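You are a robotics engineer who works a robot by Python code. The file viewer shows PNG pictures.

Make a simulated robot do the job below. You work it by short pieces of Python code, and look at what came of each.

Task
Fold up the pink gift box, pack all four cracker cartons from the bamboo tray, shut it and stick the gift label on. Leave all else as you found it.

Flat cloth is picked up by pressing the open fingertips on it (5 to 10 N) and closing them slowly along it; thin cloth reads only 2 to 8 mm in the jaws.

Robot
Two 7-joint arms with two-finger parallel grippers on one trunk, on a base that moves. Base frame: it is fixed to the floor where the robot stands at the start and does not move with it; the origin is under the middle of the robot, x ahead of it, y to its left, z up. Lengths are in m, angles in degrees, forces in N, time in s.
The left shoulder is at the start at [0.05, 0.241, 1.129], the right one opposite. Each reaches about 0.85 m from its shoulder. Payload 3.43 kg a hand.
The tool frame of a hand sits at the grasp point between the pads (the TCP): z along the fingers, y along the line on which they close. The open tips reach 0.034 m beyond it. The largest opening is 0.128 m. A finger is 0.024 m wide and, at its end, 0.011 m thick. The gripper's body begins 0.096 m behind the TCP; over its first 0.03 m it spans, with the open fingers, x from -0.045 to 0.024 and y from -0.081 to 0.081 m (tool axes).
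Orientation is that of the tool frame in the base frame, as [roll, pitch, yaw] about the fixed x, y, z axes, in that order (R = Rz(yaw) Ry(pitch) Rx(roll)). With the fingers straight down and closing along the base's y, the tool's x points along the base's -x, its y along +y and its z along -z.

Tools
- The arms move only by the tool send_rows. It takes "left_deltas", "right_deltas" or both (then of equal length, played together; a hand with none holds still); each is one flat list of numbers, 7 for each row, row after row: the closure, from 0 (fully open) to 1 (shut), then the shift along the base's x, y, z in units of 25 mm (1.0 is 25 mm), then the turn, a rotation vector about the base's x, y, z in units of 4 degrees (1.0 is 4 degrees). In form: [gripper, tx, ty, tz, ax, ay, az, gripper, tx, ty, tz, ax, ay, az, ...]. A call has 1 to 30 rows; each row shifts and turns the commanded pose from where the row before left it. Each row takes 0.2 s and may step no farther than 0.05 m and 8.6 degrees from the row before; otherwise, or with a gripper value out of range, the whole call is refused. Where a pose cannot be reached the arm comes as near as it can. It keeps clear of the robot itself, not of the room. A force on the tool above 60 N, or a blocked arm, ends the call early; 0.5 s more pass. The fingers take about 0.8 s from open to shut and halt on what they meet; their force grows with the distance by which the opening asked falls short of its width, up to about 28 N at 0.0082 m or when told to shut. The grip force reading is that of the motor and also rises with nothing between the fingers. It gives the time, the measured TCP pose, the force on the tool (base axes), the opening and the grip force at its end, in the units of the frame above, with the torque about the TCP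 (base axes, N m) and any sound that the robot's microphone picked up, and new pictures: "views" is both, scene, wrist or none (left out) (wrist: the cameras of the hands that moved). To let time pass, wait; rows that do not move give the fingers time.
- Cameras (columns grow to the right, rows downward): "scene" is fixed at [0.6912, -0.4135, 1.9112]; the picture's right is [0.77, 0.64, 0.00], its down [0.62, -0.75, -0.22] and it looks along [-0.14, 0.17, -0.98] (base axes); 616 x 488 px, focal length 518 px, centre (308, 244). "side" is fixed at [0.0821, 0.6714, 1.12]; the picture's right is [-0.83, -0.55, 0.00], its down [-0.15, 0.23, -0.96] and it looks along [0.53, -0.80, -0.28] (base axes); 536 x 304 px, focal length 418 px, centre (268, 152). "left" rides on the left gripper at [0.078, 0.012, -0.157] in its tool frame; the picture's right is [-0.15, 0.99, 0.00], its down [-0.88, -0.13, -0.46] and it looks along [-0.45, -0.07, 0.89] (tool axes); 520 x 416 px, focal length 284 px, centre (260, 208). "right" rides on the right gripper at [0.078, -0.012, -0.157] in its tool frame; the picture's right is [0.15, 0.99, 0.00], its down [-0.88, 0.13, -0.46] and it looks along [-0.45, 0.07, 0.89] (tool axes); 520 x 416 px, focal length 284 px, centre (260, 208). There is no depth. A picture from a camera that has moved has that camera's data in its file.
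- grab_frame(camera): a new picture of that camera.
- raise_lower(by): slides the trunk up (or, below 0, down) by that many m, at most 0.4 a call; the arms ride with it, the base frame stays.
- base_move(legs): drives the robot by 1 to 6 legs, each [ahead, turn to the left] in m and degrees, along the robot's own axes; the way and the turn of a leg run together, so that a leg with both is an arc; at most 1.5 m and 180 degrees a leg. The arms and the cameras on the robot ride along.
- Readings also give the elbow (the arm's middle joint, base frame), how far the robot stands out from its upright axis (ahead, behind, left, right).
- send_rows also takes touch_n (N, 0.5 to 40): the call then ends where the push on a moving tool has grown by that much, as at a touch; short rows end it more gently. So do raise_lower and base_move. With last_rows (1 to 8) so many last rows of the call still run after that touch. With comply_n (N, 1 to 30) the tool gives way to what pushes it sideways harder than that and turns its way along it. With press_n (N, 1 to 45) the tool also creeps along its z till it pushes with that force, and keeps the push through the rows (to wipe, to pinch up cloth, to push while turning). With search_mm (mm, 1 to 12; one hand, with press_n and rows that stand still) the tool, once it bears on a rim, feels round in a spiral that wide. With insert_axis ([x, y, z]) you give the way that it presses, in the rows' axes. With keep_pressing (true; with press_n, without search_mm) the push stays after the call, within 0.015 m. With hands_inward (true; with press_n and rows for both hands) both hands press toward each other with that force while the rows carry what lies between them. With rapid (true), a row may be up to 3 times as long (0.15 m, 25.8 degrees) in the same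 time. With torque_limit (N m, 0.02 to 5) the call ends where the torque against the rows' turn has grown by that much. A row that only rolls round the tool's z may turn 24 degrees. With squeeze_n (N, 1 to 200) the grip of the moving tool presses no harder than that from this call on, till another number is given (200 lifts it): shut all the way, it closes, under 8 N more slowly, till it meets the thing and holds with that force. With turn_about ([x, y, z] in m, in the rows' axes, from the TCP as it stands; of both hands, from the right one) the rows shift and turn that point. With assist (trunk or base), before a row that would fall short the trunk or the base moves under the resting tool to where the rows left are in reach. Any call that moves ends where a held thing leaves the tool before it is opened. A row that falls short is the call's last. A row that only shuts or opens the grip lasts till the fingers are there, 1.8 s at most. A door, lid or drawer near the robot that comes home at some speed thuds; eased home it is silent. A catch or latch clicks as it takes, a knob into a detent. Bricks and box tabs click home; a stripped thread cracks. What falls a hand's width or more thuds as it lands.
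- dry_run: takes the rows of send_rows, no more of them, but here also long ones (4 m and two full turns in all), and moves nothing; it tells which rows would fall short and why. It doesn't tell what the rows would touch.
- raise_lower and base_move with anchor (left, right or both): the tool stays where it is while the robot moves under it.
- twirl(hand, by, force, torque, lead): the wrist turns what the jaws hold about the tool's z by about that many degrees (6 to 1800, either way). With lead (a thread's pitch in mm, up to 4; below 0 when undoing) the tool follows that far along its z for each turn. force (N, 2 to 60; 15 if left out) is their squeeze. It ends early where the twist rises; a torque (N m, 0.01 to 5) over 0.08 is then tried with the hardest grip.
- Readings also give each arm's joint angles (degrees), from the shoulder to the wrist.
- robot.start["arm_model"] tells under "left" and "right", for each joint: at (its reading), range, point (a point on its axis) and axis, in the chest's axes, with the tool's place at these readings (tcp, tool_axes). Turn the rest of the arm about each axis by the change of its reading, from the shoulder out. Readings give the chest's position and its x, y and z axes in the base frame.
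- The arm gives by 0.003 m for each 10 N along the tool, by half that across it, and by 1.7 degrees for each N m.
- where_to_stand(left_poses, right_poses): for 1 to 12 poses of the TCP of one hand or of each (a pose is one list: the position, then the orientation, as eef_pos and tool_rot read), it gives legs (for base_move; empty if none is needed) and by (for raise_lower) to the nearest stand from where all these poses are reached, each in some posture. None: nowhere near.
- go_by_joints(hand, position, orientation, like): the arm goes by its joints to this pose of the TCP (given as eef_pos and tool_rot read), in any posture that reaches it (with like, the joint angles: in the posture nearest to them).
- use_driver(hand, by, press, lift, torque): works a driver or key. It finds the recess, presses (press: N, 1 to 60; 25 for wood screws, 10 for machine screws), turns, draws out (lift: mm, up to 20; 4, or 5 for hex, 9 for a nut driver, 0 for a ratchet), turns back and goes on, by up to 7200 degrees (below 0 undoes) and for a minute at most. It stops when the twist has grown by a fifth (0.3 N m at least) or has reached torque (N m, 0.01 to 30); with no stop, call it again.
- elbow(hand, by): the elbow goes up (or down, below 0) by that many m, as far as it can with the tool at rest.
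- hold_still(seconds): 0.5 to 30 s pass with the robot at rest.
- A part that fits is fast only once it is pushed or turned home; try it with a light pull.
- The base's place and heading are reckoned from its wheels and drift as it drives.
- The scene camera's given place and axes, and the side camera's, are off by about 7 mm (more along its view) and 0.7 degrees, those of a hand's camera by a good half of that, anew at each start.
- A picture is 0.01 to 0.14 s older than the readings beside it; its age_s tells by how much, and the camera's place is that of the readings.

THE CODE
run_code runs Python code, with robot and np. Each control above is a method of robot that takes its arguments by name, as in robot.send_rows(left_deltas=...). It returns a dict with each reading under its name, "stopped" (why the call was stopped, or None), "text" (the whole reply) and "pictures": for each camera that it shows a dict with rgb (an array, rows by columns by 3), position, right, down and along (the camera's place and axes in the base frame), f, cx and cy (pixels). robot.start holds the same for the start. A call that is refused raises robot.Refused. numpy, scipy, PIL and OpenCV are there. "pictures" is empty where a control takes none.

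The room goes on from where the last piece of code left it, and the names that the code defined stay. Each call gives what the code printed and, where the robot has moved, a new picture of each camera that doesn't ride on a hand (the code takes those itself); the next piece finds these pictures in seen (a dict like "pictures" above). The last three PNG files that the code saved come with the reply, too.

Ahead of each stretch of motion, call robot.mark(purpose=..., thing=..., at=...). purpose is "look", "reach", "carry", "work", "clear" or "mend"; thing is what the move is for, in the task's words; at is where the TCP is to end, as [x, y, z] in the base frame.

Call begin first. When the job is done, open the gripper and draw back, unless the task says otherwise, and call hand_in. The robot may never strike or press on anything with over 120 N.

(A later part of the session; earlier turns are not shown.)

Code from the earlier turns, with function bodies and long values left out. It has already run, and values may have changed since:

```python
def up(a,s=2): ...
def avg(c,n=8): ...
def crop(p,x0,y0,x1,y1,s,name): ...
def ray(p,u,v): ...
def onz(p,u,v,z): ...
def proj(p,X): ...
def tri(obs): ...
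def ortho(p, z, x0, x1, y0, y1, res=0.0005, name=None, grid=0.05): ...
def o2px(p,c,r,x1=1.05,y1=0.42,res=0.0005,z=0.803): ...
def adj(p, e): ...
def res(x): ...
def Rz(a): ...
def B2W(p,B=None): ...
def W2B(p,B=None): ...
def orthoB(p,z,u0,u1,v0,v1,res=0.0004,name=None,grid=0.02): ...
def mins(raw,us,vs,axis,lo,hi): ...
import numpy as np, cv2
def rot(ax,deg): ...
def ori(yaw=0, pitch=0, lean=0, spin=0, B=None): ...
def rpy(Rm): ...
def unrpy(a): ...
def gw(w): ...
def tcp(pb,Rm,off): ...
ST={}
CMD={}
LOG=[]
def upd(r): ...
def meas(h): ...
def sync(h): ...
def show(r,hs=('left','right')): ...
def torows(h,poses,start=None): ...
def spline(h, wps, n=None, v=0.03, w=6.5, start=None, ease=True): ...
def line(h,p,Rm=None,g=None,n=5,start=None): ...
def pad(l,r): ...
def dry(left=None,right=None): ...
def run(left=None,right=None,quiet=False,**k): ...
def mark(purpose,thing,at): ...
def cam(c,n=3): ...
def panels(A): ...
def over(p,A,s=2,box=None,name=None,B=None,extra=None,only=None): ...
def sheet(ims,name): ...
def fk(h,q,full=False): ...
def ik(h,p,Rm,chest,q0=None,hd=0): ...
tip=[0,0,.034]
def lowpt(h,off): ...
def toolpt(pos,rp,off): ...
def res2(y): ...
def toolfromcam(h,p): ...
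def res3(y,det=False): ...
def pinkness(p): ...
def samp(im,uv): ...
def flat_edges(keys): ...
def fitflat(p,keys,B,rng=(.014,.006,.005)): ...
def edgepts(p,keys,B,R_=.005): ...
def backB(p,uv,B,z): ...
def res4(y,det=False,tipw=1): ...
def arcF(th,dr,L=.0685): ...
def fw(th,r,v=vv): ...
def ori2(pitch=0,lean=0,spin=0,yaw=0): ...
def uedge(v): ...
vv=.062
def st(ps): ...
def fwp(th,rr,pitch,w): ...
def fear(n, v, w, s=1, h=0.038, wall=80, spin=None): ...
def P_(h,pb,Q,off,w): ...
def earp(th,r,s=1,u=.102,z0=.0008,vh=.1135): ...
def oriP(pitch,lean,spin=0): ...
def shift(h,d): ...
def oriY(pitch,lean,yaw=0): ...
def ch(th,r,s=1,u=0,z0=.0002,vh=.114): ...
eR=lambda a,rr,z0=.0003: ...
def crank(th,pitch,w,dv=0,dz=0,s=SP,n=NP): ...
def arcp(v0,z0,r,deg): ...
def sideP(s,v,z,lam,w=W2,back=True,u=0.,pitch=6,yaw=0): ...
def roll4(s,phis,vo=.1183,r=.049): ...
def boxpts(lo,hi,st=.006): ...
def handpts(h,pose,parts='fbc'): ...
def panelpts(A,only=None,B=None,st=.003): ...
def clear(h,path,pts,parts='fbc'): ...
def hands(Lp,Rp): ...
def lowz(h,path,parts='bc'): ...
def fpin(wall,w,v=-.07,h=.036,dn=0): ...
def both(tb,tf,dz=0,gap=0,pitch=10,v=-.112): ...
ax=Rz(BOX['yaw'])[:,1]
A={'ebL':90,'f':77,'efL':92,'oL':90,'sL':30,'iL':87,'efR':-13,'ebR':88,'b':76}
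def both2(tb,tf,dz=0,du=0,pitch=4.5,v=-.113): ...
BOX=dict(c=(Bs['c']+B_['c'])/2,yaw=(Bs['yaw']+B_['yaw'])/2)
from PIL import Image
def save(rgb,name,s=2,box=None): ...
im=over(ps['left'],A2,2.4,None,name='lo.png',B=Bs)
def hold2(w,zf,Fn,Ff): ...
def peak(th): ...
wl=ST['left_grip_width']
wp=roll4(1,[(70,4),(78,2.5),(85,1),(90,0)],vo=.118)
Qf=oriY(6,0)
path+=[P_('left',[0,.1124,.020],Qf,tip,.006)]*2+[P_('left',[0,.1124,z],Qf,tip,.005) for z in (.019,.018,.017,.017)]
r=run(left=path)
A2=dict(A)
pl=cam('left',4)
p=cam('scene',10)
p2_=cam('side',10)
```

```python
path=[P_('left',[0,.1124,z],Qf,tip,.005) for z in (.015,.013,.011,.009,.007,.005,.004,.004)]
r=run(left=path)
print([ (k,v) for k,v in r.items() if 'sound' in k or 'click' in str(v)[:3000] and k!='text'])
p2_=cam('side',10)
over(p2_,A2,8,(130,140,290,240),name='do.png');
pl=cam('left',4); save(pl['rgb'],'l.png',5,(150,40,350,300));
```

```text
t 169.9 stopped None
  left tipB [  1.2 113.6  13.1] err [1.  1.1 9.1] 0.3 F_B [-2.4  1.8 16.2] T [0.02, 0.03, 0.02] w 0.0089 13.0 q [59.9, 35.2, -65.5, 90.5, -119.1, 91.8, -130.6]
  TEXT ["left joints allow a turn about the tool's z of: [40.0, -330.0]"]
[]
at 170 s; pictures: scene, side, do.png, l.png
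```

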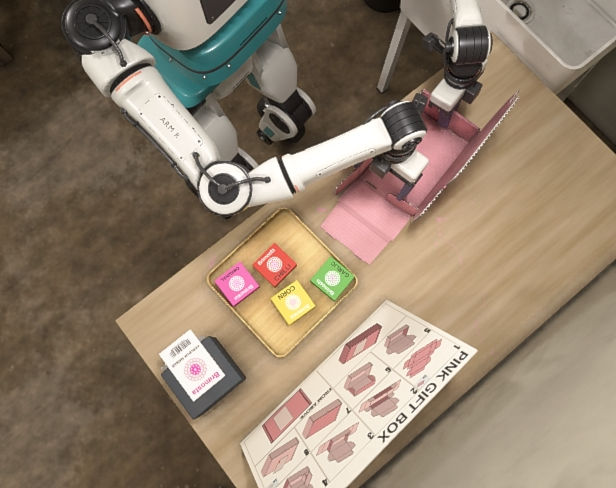

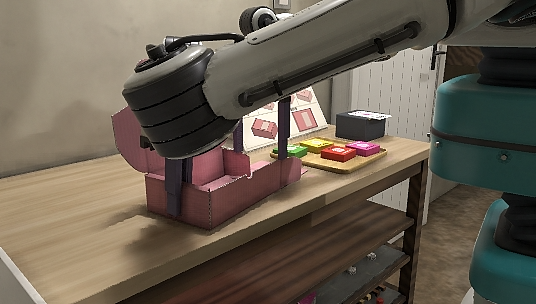

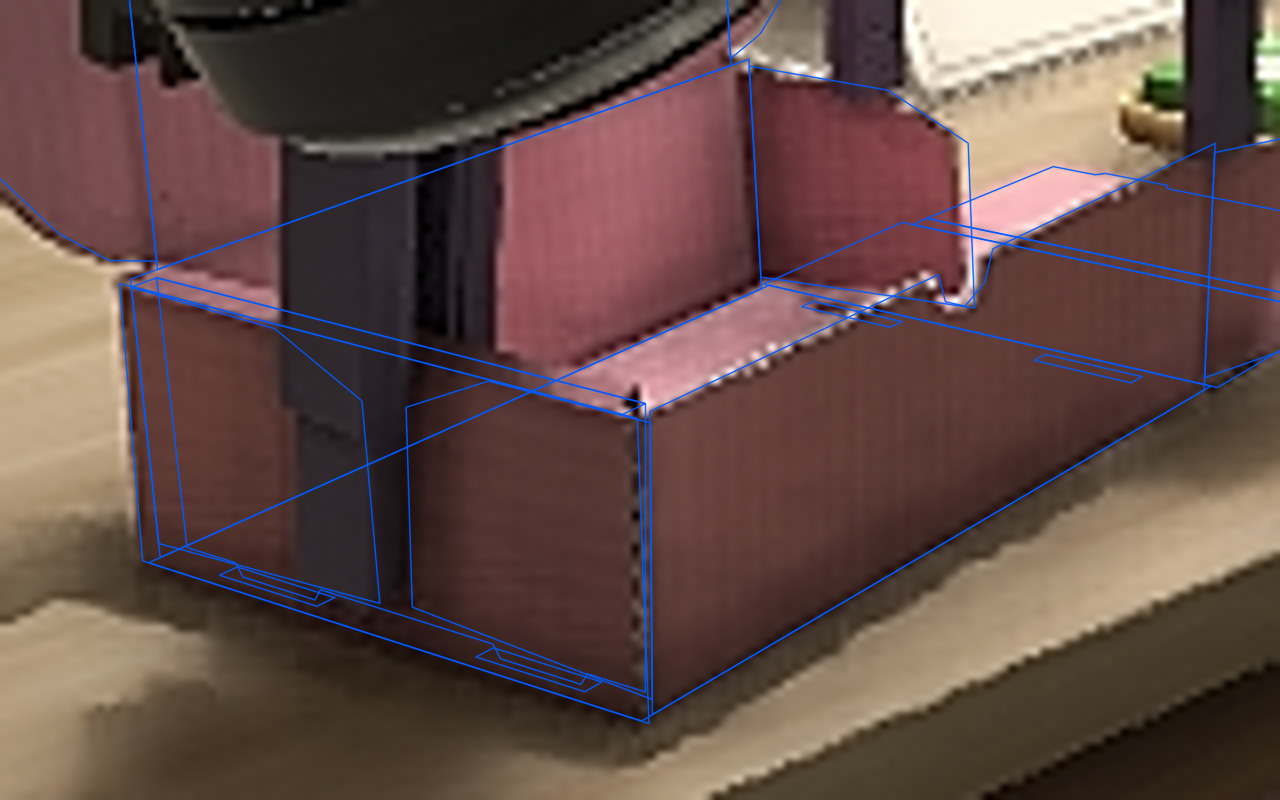

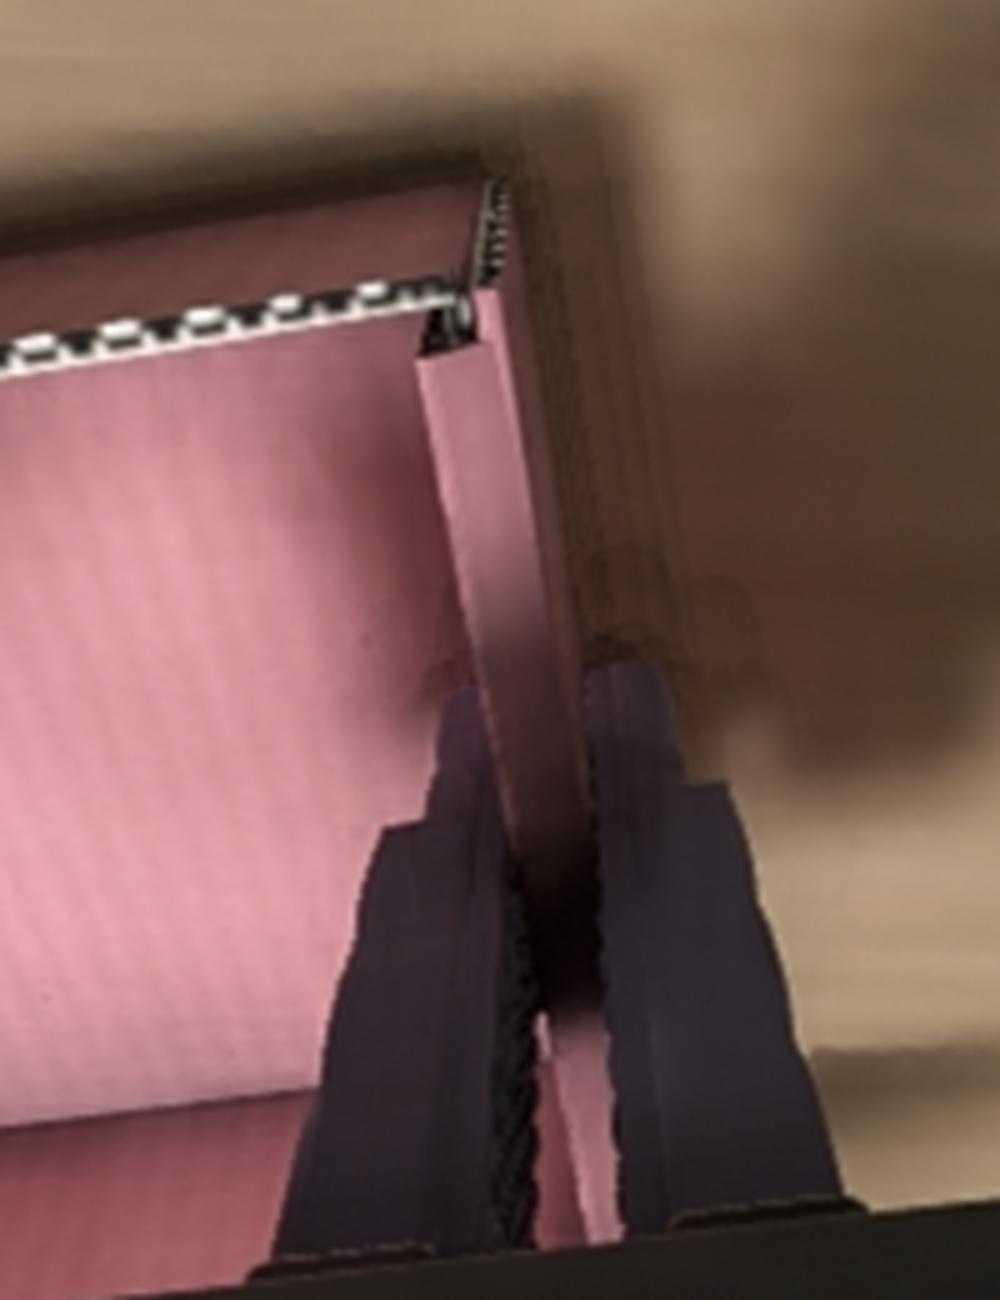

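```python
pr=cam('right',10)
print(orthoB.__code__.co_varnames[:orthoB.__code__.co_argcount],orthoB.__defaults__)
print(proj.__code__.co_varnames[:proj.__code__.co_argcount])
import cv2
def prof(p,a,b,n=200,wd=None):
    pts=np.array([B2W(np.array(a)+(np.array(b)-np.array(a))*t) for t in np.linspace(0,1,n)])
    uv=np.array([proj(p,x) for x in pts]).reshape(n,-1)[:,:2].astype(np.float32)
    return cv2.remap(p['rgb'].astype(np.float32),uv[None,:,0],uv[None,:,1],cv2.INTER_CUBIC)[0]
vs=np.linspace(-.100,-.124,49)
for u0 in (-.04,-.01):
    g=np.mean([prof(pr,[u,-.100,.002],[u,-.124,.002],49) for u in np.linspace(u0-.008,u0+.008,9)],0).mean(1)
    print(u0,[(round(-v*1000,1),int(x)) for v,x in zip(vs,g)])
over(pr,A2,10,(195,130,365,210),name='ro.png');
```

```text
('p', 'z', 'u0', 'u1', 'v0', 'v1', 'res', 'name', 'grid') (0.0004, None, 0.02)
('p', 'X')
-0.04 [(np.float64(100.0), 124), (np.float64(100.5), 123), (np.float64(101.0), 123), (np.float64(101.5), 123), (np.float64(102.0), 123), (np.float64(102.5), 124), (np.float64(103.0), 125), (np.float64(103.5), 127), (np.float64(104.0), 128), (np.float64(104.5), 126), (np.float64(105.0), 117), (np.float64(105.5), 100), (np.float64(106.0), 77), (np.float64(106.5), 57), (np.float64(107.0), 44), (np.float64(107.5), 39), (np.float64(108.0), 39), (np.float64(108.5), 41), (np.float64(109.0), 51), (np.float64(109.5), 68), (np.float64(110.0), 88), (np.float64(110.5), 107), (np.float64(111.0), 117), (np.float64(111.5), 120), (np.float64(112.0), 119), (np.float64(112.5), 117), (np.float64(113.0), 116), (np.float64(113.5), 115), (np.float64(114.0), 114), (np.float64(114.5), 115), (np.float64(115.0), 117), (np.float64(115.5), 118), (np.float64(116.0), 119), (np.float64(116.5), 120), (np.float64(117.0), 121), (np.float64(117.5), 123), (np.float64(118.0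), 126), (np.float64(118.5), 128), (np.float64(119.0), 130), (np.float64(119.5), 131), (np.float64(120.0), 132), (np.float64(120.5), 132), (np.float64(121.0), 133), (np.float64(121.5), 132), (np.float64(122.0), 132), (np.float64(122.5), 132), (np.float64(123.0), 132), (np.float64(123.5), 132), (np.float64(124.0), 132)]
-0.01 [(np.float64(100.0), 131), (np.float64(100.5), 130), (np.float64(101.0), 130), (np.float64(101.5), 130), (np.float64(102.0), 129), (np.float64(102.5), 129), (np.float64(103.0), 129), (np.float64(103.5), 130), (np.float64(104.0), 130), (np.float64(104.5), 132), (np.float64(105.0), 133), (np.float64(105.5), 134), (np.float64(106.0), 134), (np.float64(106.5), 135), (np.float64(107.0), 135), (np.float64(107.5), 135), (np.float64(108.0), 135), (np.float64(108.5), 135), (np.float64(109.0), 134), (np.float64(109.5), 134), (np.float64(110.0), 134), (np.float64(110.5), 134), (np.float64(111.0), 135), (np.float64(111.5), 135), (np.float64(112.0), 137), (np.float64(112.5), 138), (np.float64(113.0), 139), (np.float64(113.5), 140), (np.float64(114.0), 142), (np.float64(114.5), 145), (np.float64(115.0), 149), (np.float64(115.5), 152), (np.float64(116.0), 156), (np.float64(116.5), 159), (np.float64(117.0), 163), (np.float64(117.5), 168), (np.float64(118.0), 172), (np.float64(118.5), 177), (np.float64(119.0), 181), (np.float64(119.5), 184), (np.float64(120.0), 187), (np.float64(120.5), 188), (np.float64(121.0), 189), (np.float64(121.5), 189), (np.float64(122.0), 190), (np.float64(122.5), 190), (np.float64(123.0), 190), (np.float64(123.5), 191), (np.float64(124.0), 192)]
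at 170 s; pictures: ro.png
```

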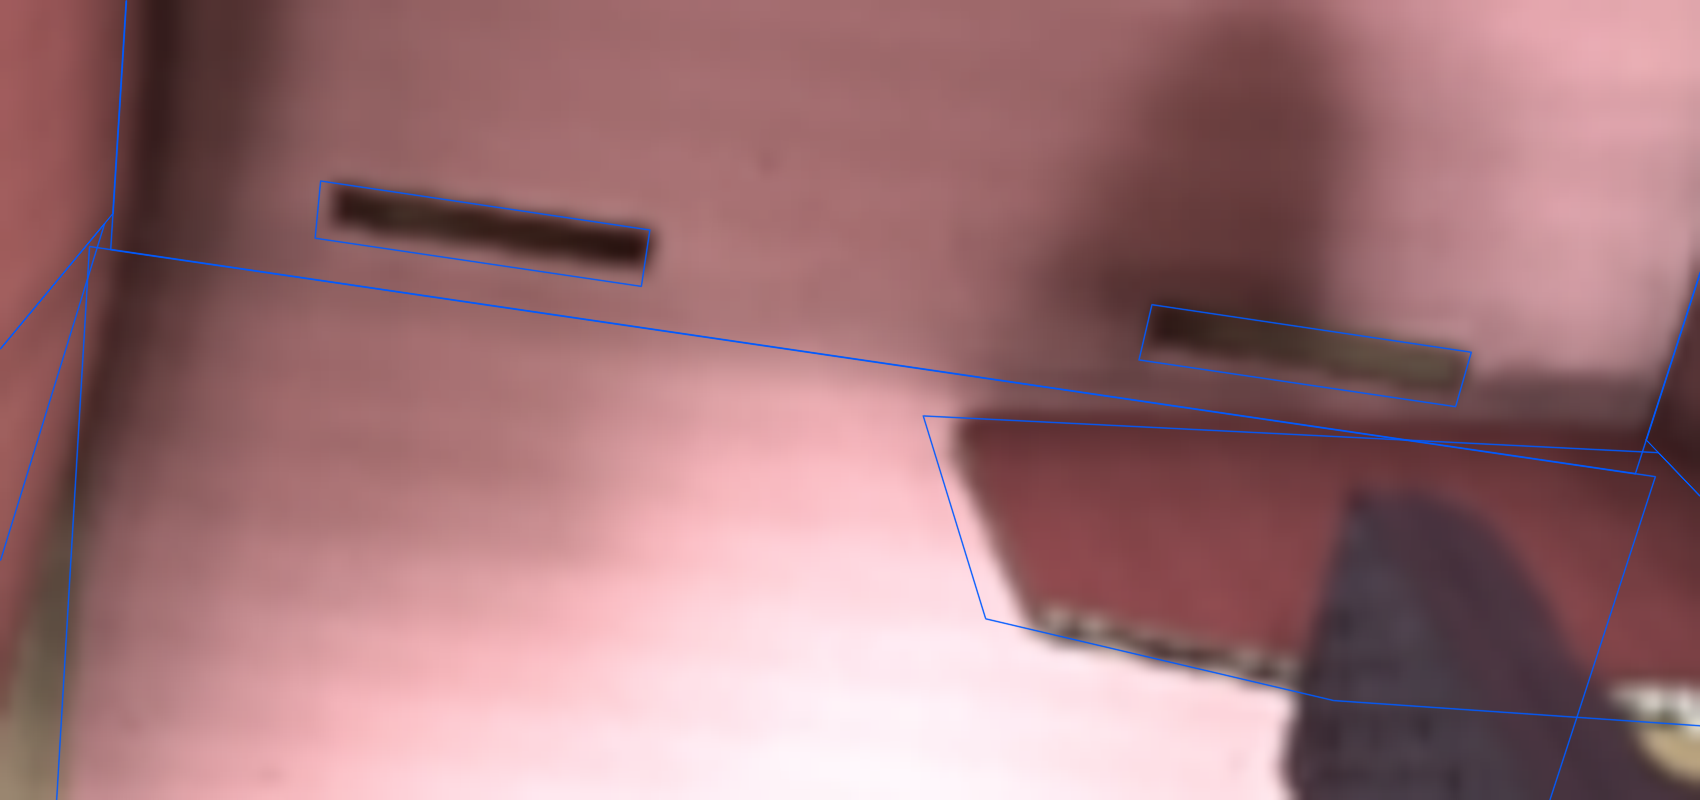

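```python
piv=[0,.0045,.034-.056]   # outer pad where it bears on the wall's top
p0,R0,g0=CMD['left']; top=W2B(p0+R0@np.array(piv))
path=[(tcp(top-np.array([0,0,dz]),oriY(6,l),piv),oriY(6,l),gw(.005)) for l,dz in ((.8,0),(1.6,0),(2.4,.0005),(3.2,.001),(3.2,.002),(3.2,.003),(3.2,.003))]
r=run(left=path)
print([l for l in r['text'].split('\n') if 'ound' in l or 'lick' in l])
p2_=cam('side',10)
over(p2_,A2,8,(130,140,290,240),name='do.png');
```

```text
t 171.4 stopped None
  left tipB [  1.6 115.1  10.5] err [1.3 0.6 9.7] 1.8 F_B [-2.6  0.7 19.6] T [-0.78, -0.04, 0.0] w 0.0096 14.0 q [60.2, 34.5, -66.4, 90.3, -120.1, 92.3, -130.1]
  TEXT ["left joints allow a turn about the tool's z of: [40.0, -330.0]"]
[]
at 171 s; pictures: scene, side, do.png
```

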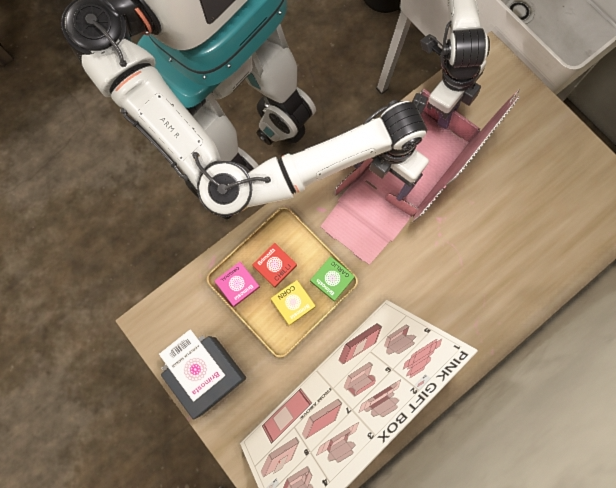

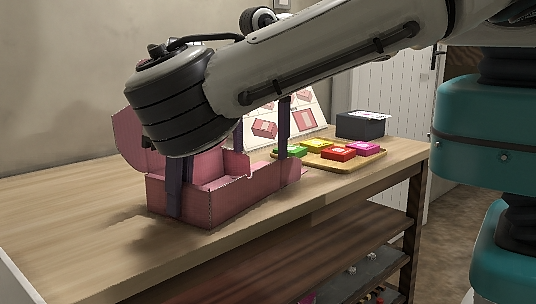

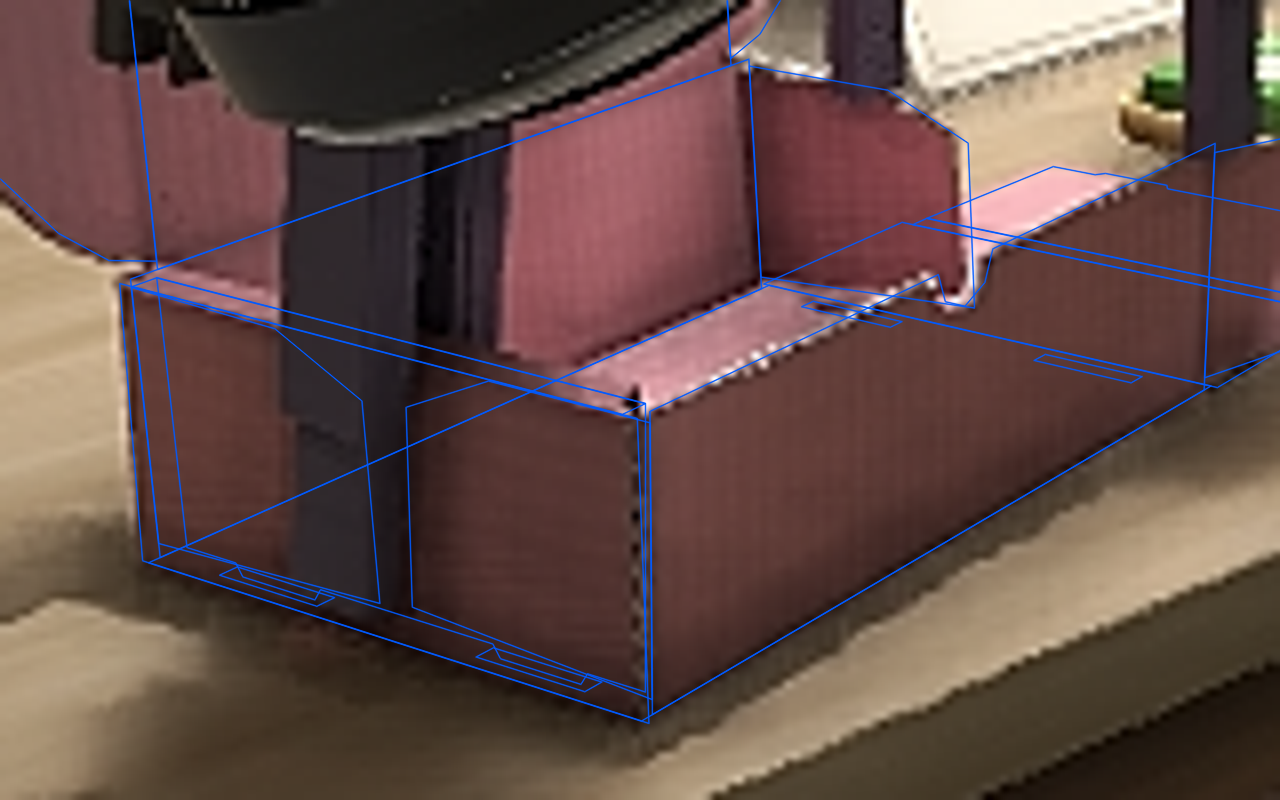

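```python
p0,R0,g0=CMD['left']; top=W2B(p0+R0@np.array(piv))
st=[(2.6,0),(2.0,0),(1.6,.001),(1.4,.003),(1.4,.005),(1.4,.007),(1.4,.009),(1.4,.011),(1.4,.0125),(1.4,.0135),(1.4,.0135)]
path=[(tcp(top-np.array([0,0,dz]),oriY(6,l),piv),oriY(6,l),1.0) for l,dz in st]
r=run(left=path)
print([l for l in r['text'].split('\n') if 'ound' in l or 'lick' in l])
p2_=cam('side',10)
over(p2_,A2,8,(130,140,290,240),name='do.png');
```

```text
t 173.7 stopped None
  left tipB [  2.5 114.2   6.4] err [ 1.9  1.  18.9] 1.4 F_B [-4.7  4.3 35. ] T [-0.43, 0.03, -0.03] w 0.0088 27.5 q [59.4, 35.1, -66.2, 90.2, -120.1, 90.6, -130.6]
  TEXT ["left joints allow a turn about the tool's z of: [40.0, -330.0]"]
[]
at 174 s; pictures: scene, side, do.png
```

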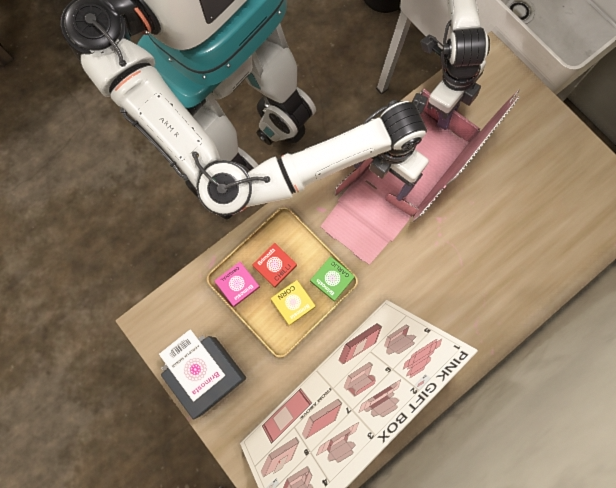

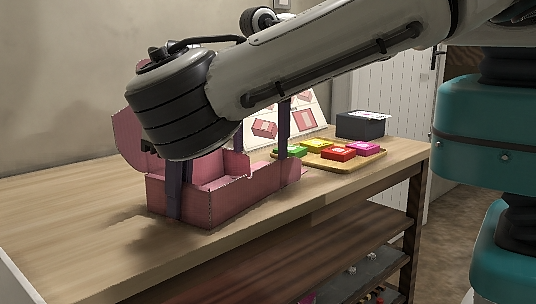

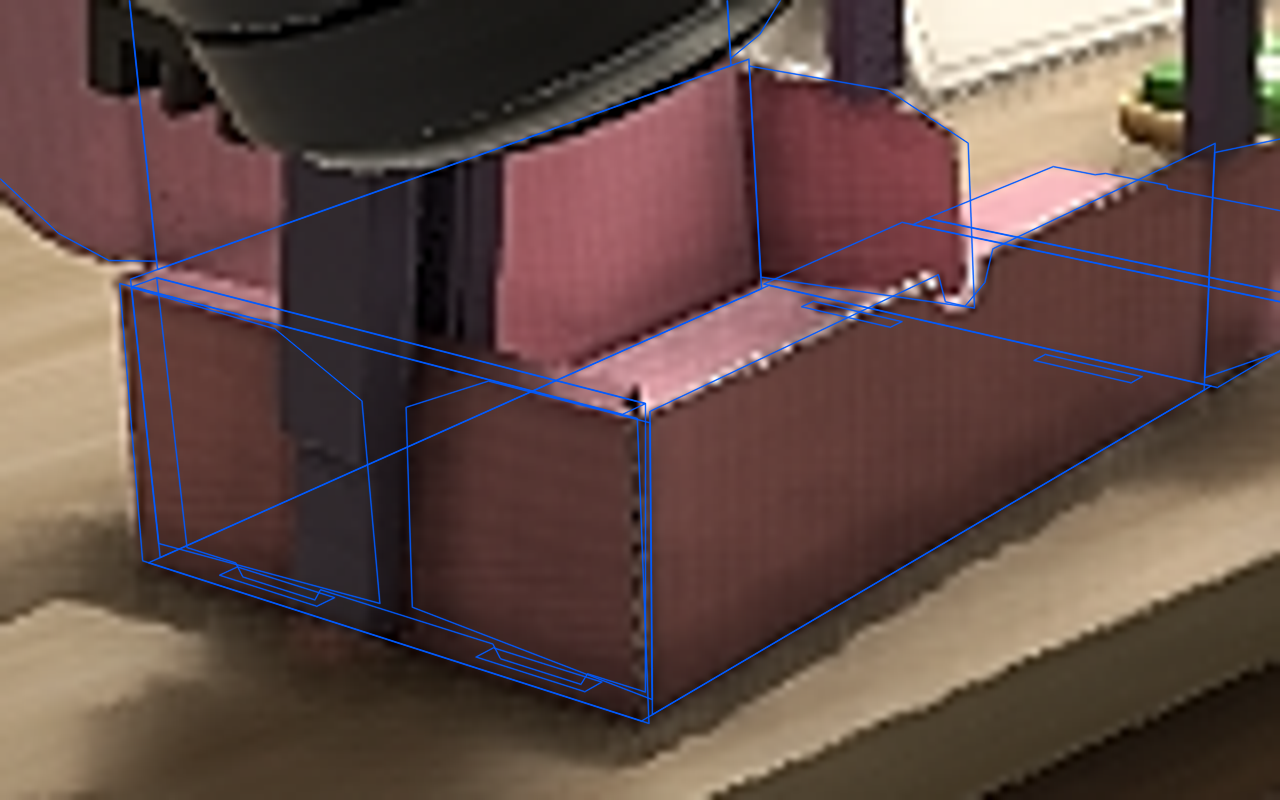

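```python
p=cam('scene',24)
import matplotlib; matplotlib.use('Agg'); import matplotlib.pyplot as plt
def rect(p,o,e1,e2,r1,r2,res=.0002):
    a=np.arange(r1[0],r1[1],res); b=np.arange(r2[0],r2[1],res)
    X=np.array(o)[None,None]+a[None,:,None]*np.array(e1)+b[:,None,None]*np.array(e2)
    Xw=X@Rz(BOX['yaw']).T+BOX['c']
    d=Xw-np.array(p['position']); z=d@np.array(p['along'])
    u=p['cx']+p['f']*(d@np.array(p['right']))/z; v=p['cy']+p['f']*(d@np.array(p['down']))/z
    off=np.array(proj(p,Xw[0,0])).ravel()[:2]-np.array([u[0,0],v[0,0]])
    return cv2.remap(p['rgb'],(u+off[0]-.5).astype(np.float32),(v+off[1]-.5).astype(np.float32),cv2.INTER_LANCZOS4)
fig,ax=plt.subplots(3,1,figsize=(14,14))
im=rect(p,[0,0,.002],[1,0,0],[0,1,0],(-.085,.085),(.09,.135)); ax[0].imshow(np.clip(im*1.5,0,255).astype(np.uint8),extent=(-85,85,90,135),origin='lower'); ax[0].axhline(108.8,c='b',lw=.5)
im2=rect(p,[0,0,.002],[1,0,0],[0,1,0],(-.085,.085),(-.135,-.09)); ax[1].imshow(np.clip(im2*1.2,0,255).astype(np.uint8),extent=(-85,85,-135,-90),origin='lower'); ax[1].axhline(-108.8,c='b',lw=.5)
vv=np.arange(90,135,.2)[:im.shape[0]]
for u0,u1 in ((30,50),(56,64),(-50,-30),(16,24)):
    ax[2].plot(vv,im[:len(vv),int((u0+85)*5):int((u1+85)*5)].mean((1,2)),label=str((u0,u1)))
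ax[2].plot(np.arange(-135,-90,.2)[:im2.shape[0]]+217.6,im2[:225,int(35*5):int(55*5)].mean((1,2)),'k',label='right slot')
ax[2].legend(); ax[2].grid(); plt.tight_layout(); plt.savefig('s.png',dpi=90); plt.close()
pl=cam('left',12)
over(pl,A2,20,(228,68,278,128),name='lo.png'); save(pl['rgb'],'l.png',20,(228,68,278,128));
print(set(k for r_ in LOG for k in (r_.keys() if isinstance(r_,dict) else [])) if LOG else None)
```

```text
Traceback (most recent call last):
  File "code78", line 3, in <module>
    import matplotlib; matplotlib.use('Agg'); import matplotlib.pyplot as plt
    ^^^^^^^^^^^^^^^^^
ModuleNotFoundError: No module named 'matplotlib'
at 174 s; pictures: none, as the robot has not moved
```

```python
from PIL import ImageDraw
def rect(p,o,e1,e2,r1,r2,res=.0002):
    a=np.arange(r1[0],r1[1]-1e-9,res); b=np.arange(r2[0],r2[1]-1e-9,res)
    X=np.array(o)[None,None]+a[None,:,None]*np.array(e1)+b[:,None,None]*np.array(e2)
    Xw=X@Rz(BOX['yaw']).T+BOX['c']
    d=Xw-np.array(p['position']); z=d@np.array(p['along'])
    u=p['cx']+p['f']*(d@np.array(p['right']))/z; v=p['cy']+p['f']*(d@np.array(p['down']))/z
    off=np.array(proj(p,Xw[0,0])).ravel()[:2]-np.array([u[0,0],v[0,0]])
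    return cv2.remap(p['rgb'],(u+off[0]-.5).astype(np.float32),(v+off[1]-.5).astype(np.float32),cv2.INTER_LANCZOS4)
print(np.allclose(B2W(np.array([.1,.1,0])),np.array([.1,.1,0])@Rz(BOX['yaw']).T+BOX['c']))
im=rect(p,[0,0,.002],[1,0,0],[0,1,0],(-.085,.085),(.09,.135))
im2=rect(p,[0,0,.002],[1,0,0],[0,1,0],(-.085,.085),(-.135,-.09))
I=Image.fromarray(np.vstack([np.clip(im[::-1]*1.6,0,255),np.clip(im2[::-1]*1.2,0,255)]).astype(np.uint8)).resize((1360,720),Image.LANCZOS)
d=ImageDraw.Draw(I)
for y in ((135-108.8)*8,360+(108.8-90)*8): d.line([(0,y),(100,y)],fill='blue'); d.line([(640,y),(720,y)],fill='blue'); d.line([(1260,y),(1360,y)],fill='blue')
I.save('s.png')
for u0,u1 in ((30,50),(56,64),(-50,-30),(16,24)):
    print((u0,u1),im[40:160:5,int((u0+85)*5):int((u1+85)*5)].mean((1,2)).round().astype(int),'v from 98 by 1')
print(im2[75:195:5,175:275].mean((1,2)).round().astype(int),'v from -120')
pl=cam('left',12)
over(pl,A2,20,(228,68,278,128),name='lo.png'); save(pl['rgb'],'l.png',20,(228,68,278,128));
print(type(LOG),len(LOG),LOG[-1] if not isinstance(LOG[-1],dict) else LOG[-1].keys())
```

```text
True
(30, 50) [128 126 124 122 120 119 118 119 120 116 104  87  73  70  73  78  82  84
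  86  88  90  91  92  92] v from 98 by 1
(56, 64) [127 126 125 122 120 120 121 123 123 123 122 116 105  91  83  82  85  88
  88  89  89  89  88  88] v from 98 by 1
(-50, -30) [60 59 57 56 54 53 51 48 44 39 35 35 41 48 53 55 57 57 58 59 60 62 62 62] v from 98 by 1
(16, 24) [123 122 120 117 113 110 108 107 106 103  98  92  83  75  71  71  74  75
  76  77  79  81  82  84] v from 98 by 1
[102  99  94  91  87  86  87  89  85  75  63  57  59  70  83  91  92  92
  93  94  95  96  96  96] v from -120
<class 'list'> 67 dict_keys(['stopped', 'text', 't', 'left_eef_pos', 'left_tool_rot', 'left_contact_force', 'left_wrist_torque', 'left_grip_width', 'left_finger_force', 'left_joint angles', 'left_elbow', 'right_eef_pos', 'right_tool_rot', 'right_contact_force', 'right_wrist_torque', 'right_grip_width', 'right_finger_force', 'right_joint angles', 'right_elbow', "left joints allow a turn about the tool's z of", 'trunk travel left (down, up)', 'robot x, y, heading', 'stands out', 'chest position', 'chest axes'])
at 174 s; pictures: s.png, lo.png, l.png
```

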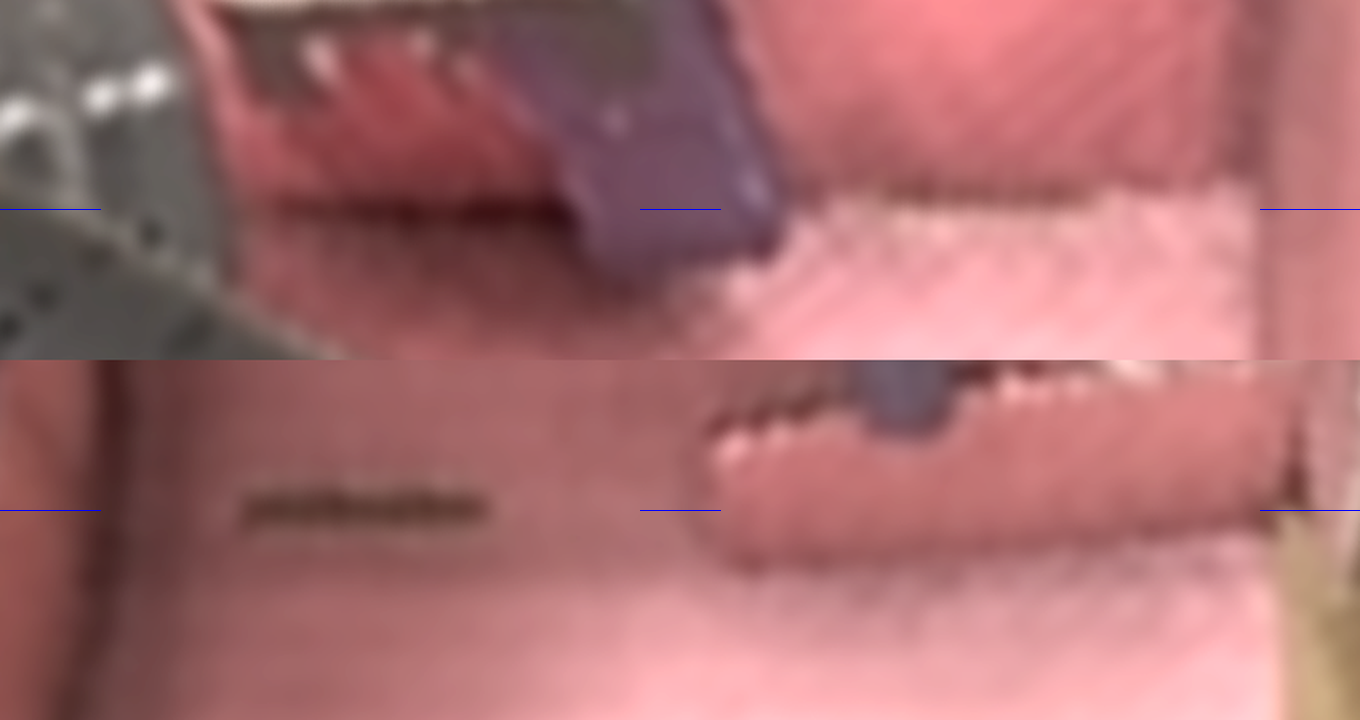

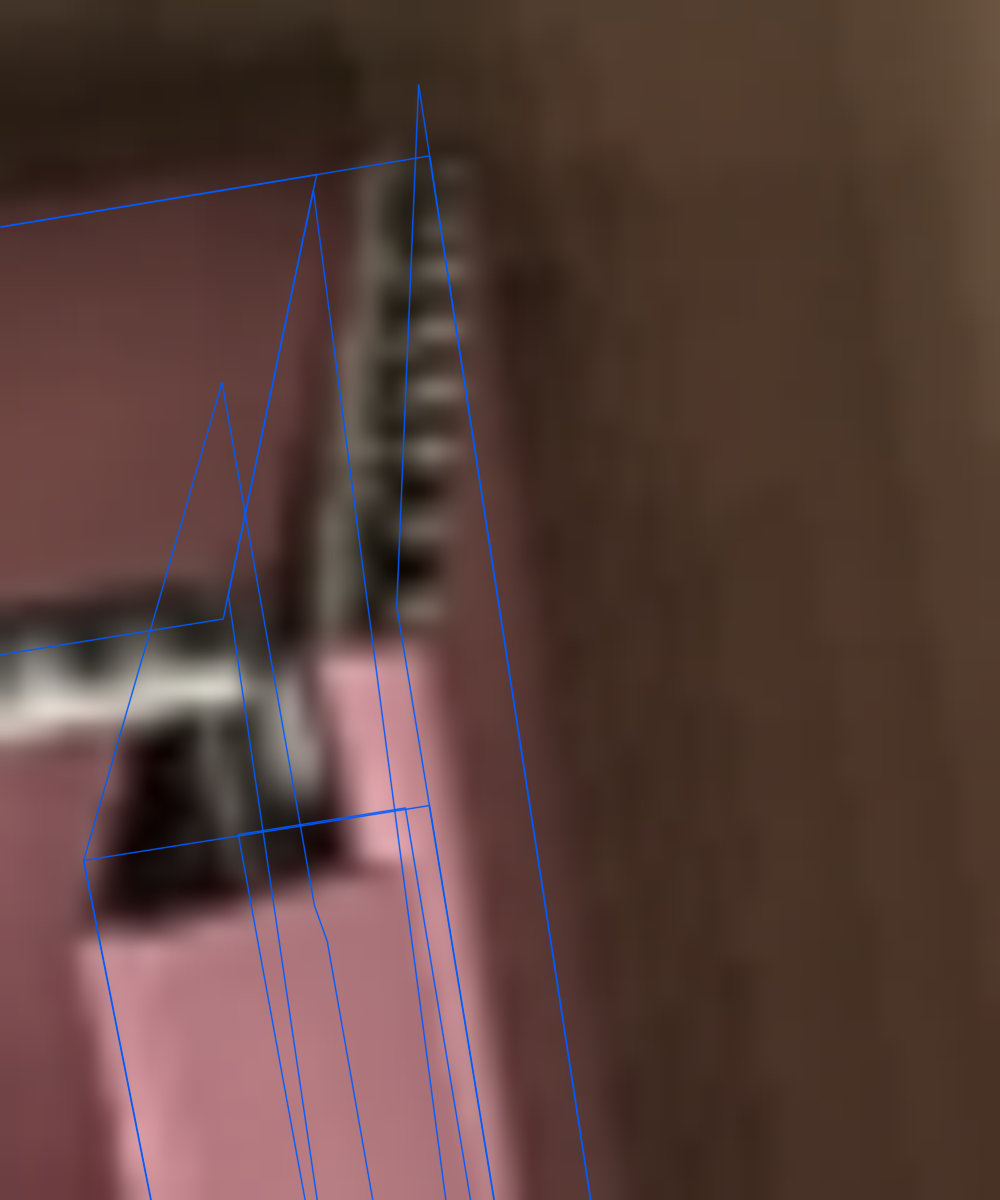

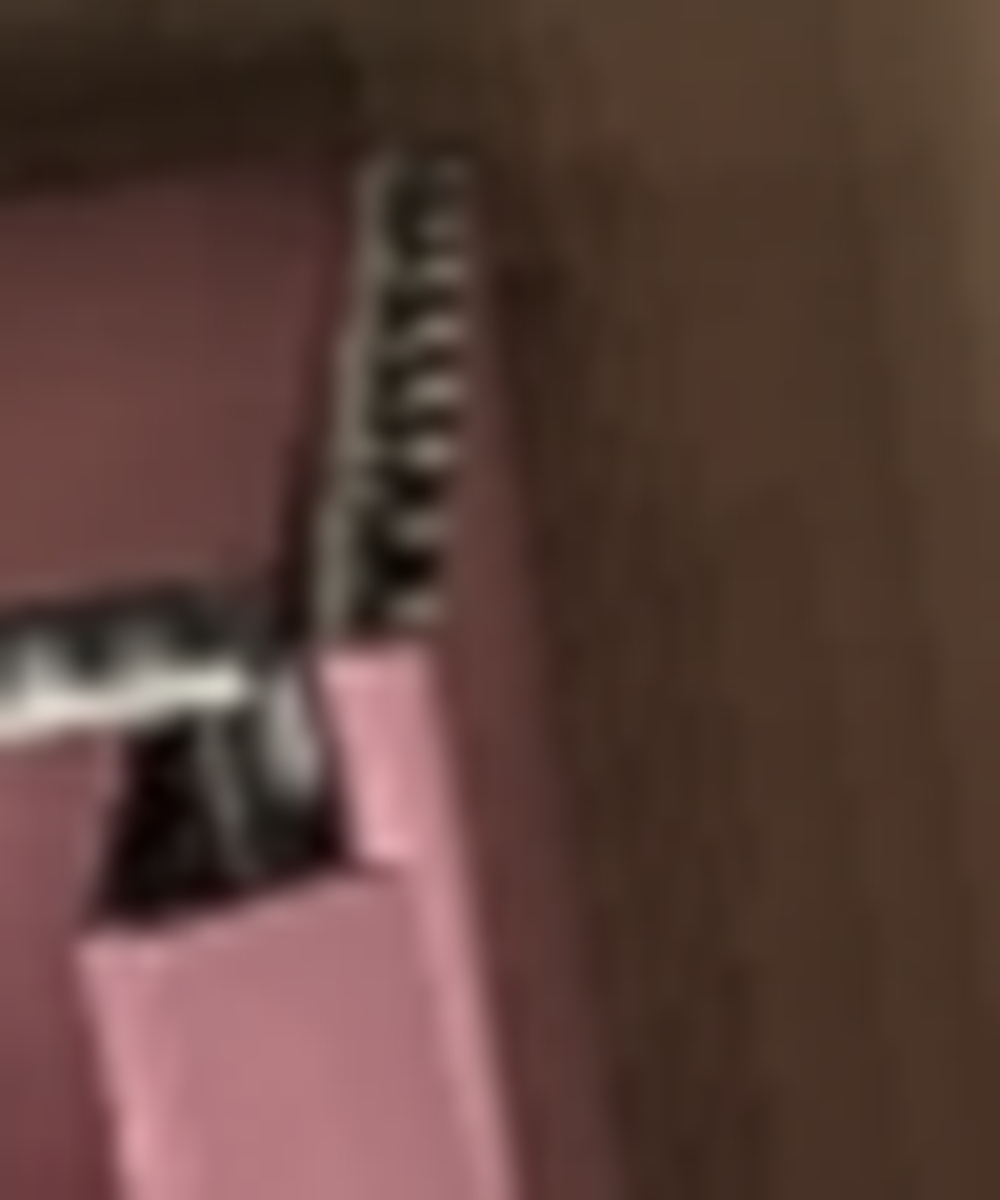

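```python
def wedge(s,lam,a,C=(.1088,.0725),vo=.1183,dw=0,dz=0,dv=0,u=0.,pitch=6):
    l=np.radians(lam); v=C[0]-a*np.sin(l); z=C[1]-a*np.cos(l); w=(vo-v)/np.cos(l)
    p=sideP(s,v+dv,z+dz,lam,w=w,back=False,u=u,pitch=pitch)
    return (p[0],p[1],gw(max(0,w+dw)))
un=[P_('left',[0.001,.1132,z],oriY(6,.5),tip,w) for z,w in ((-.004,.0105),(.004,.0105),(.008,.0105))]
wp=[wedge(1,0,.052,dw=.001),wedge(1,6,.040,dw=.001),wedge(1,16,.029,dw=.001),wedge(1,30,.020,dw=.001),wedge(1,48,.015)]
pa=spline('left',wp,n=14,start=un[-1])
path=un+pa
# the jaws lag: let the opening lead by one row
path=[(p,R,g) for (p,R,_),g in zip(path,[x[2] for x in path[1:]]+[path[-1][2]])]
for p in path:
    w=(1-p[2])*.128
    print(np.round(W2B(p[0]+p[1]@np.array([0,-w/2,.034]))*1000,1),np.round(W2B(p[0]+p[1]@np.array([0,w/2,.034]))*1000,1),round(w,4))
print(clear('left',path,panelpts(A,['l','b','t','dL'])))
dry(path,None);
```

```text
[  1. 108.  -4.] [  1.  118.4  -4. ] 0.0105
[  1. 108.   4.] [  1.  118.4   4. ] 0.0105
[  1.  107.9   8. ] [  1.  118.5   8. ] 0.0105
[ -0.  107.2  20.6] [  0.  119.9  20.6] 0.0128
[ -0.  104.9  28.2] [  0.1 119.9  27.3] 0.0151
[ -0.  103.   33.9] [  0.2 119.6  31.9] 0.0167
[ -0.  101.3  39. ] [  0.3 119.5  35.7] 0.0185
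[ -0.  100.1  43.5] [  0.5 119.5  38.5] 0.02
[-0.  99.2 47. ] [  0.7 119.3  40.3] 0.0212
[-0.  98.5 50.5] [  0.9 119.3  41.9] 0.0225
[-0.1 98.1 53.7] [  1.1 119.4  43. ] 0.0239
[-0.1 97.6 56.3] [  1.3 119.4  43.3] 0.0255
[-0.1 97.2 58.5] [  1.5 119.4  43.1] 0.027
[-0.1 97.  60.2] [  1.8 119.2  42.5] 0.0284
[-0.1 97.  61.5] [  2.  119.1  41.6] 0.0297
[-0.1 97.1 62.3] [  2.2 118.8  40.5] 0.0309
[ 0.  97.7 62.5] [  2.4 118.3  39.7] 0.0309
[43, 43, 43, 45, 45, 45, 44, 44, 44, 43, 43, 43, 43, 44, 45, 47, 49]
DRY every row is in reach
at 174 s; pictures: scene, side
```

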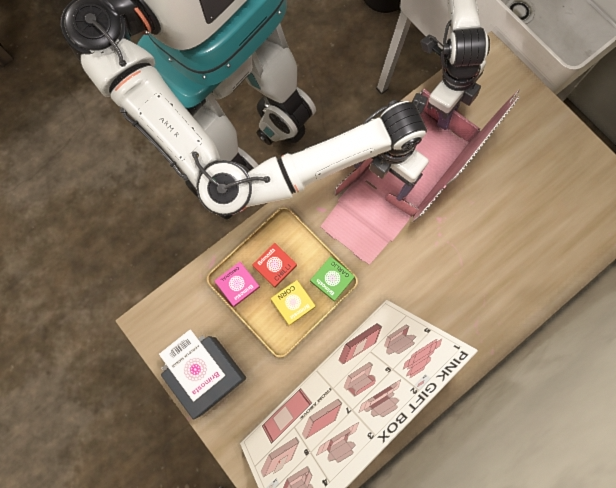

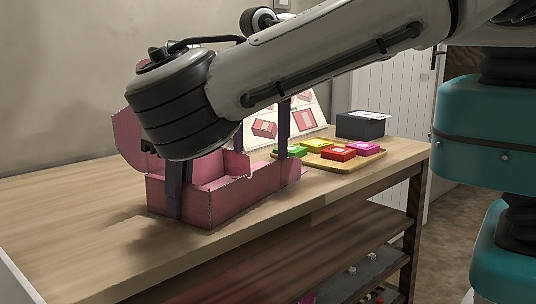

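```python
un=[P_('left',[0.001,.1132,z],oriY(6,.5),tip,w) for z,w in ((-.004,0),(.004,0),(.0065,.0115),(.008,.012))]
path=un+path[3:]
mark('mend','pink gift box left side wall',path[-1][0])
r=run(left=path)
wl=ST['left_grip_width']
print(lowpt('left',[0,-wl/2,.034]),lowpt('left',[0,wl/2,.034]),ST['right_contact_force'])
A2.update(sL=60,iL=78)
p2_=cam('side',10)
over(p2_,A2,8,(100,140,290,240),name='do.png');
pl=cam('left',4); over(pl,A2,2.4,None,name='lo.png');
```

```text
t 178.1 stopped None
  left tipB [ -0.2 109.8  50.6] err [-1.4  1.7 -0.4] 0.4 F_B [-0.6  2.6 -0.2] T [0.09, 0.0, 0.01] w 0.0308 2.4 q [42.5, 47.7, -42.5, 78.5, -75.6, 73.8, -170.7]
  TEXT ["left joints allow a turn about the tool's z of: [0.0, -350.0]"]
[-1.409  99.4336 61.8751] [  1.0956 120.1571  39.2277] [-1.8, -0.6, 13.7]
at 178 s; pictures: scene, side, do.png, lo.png
```

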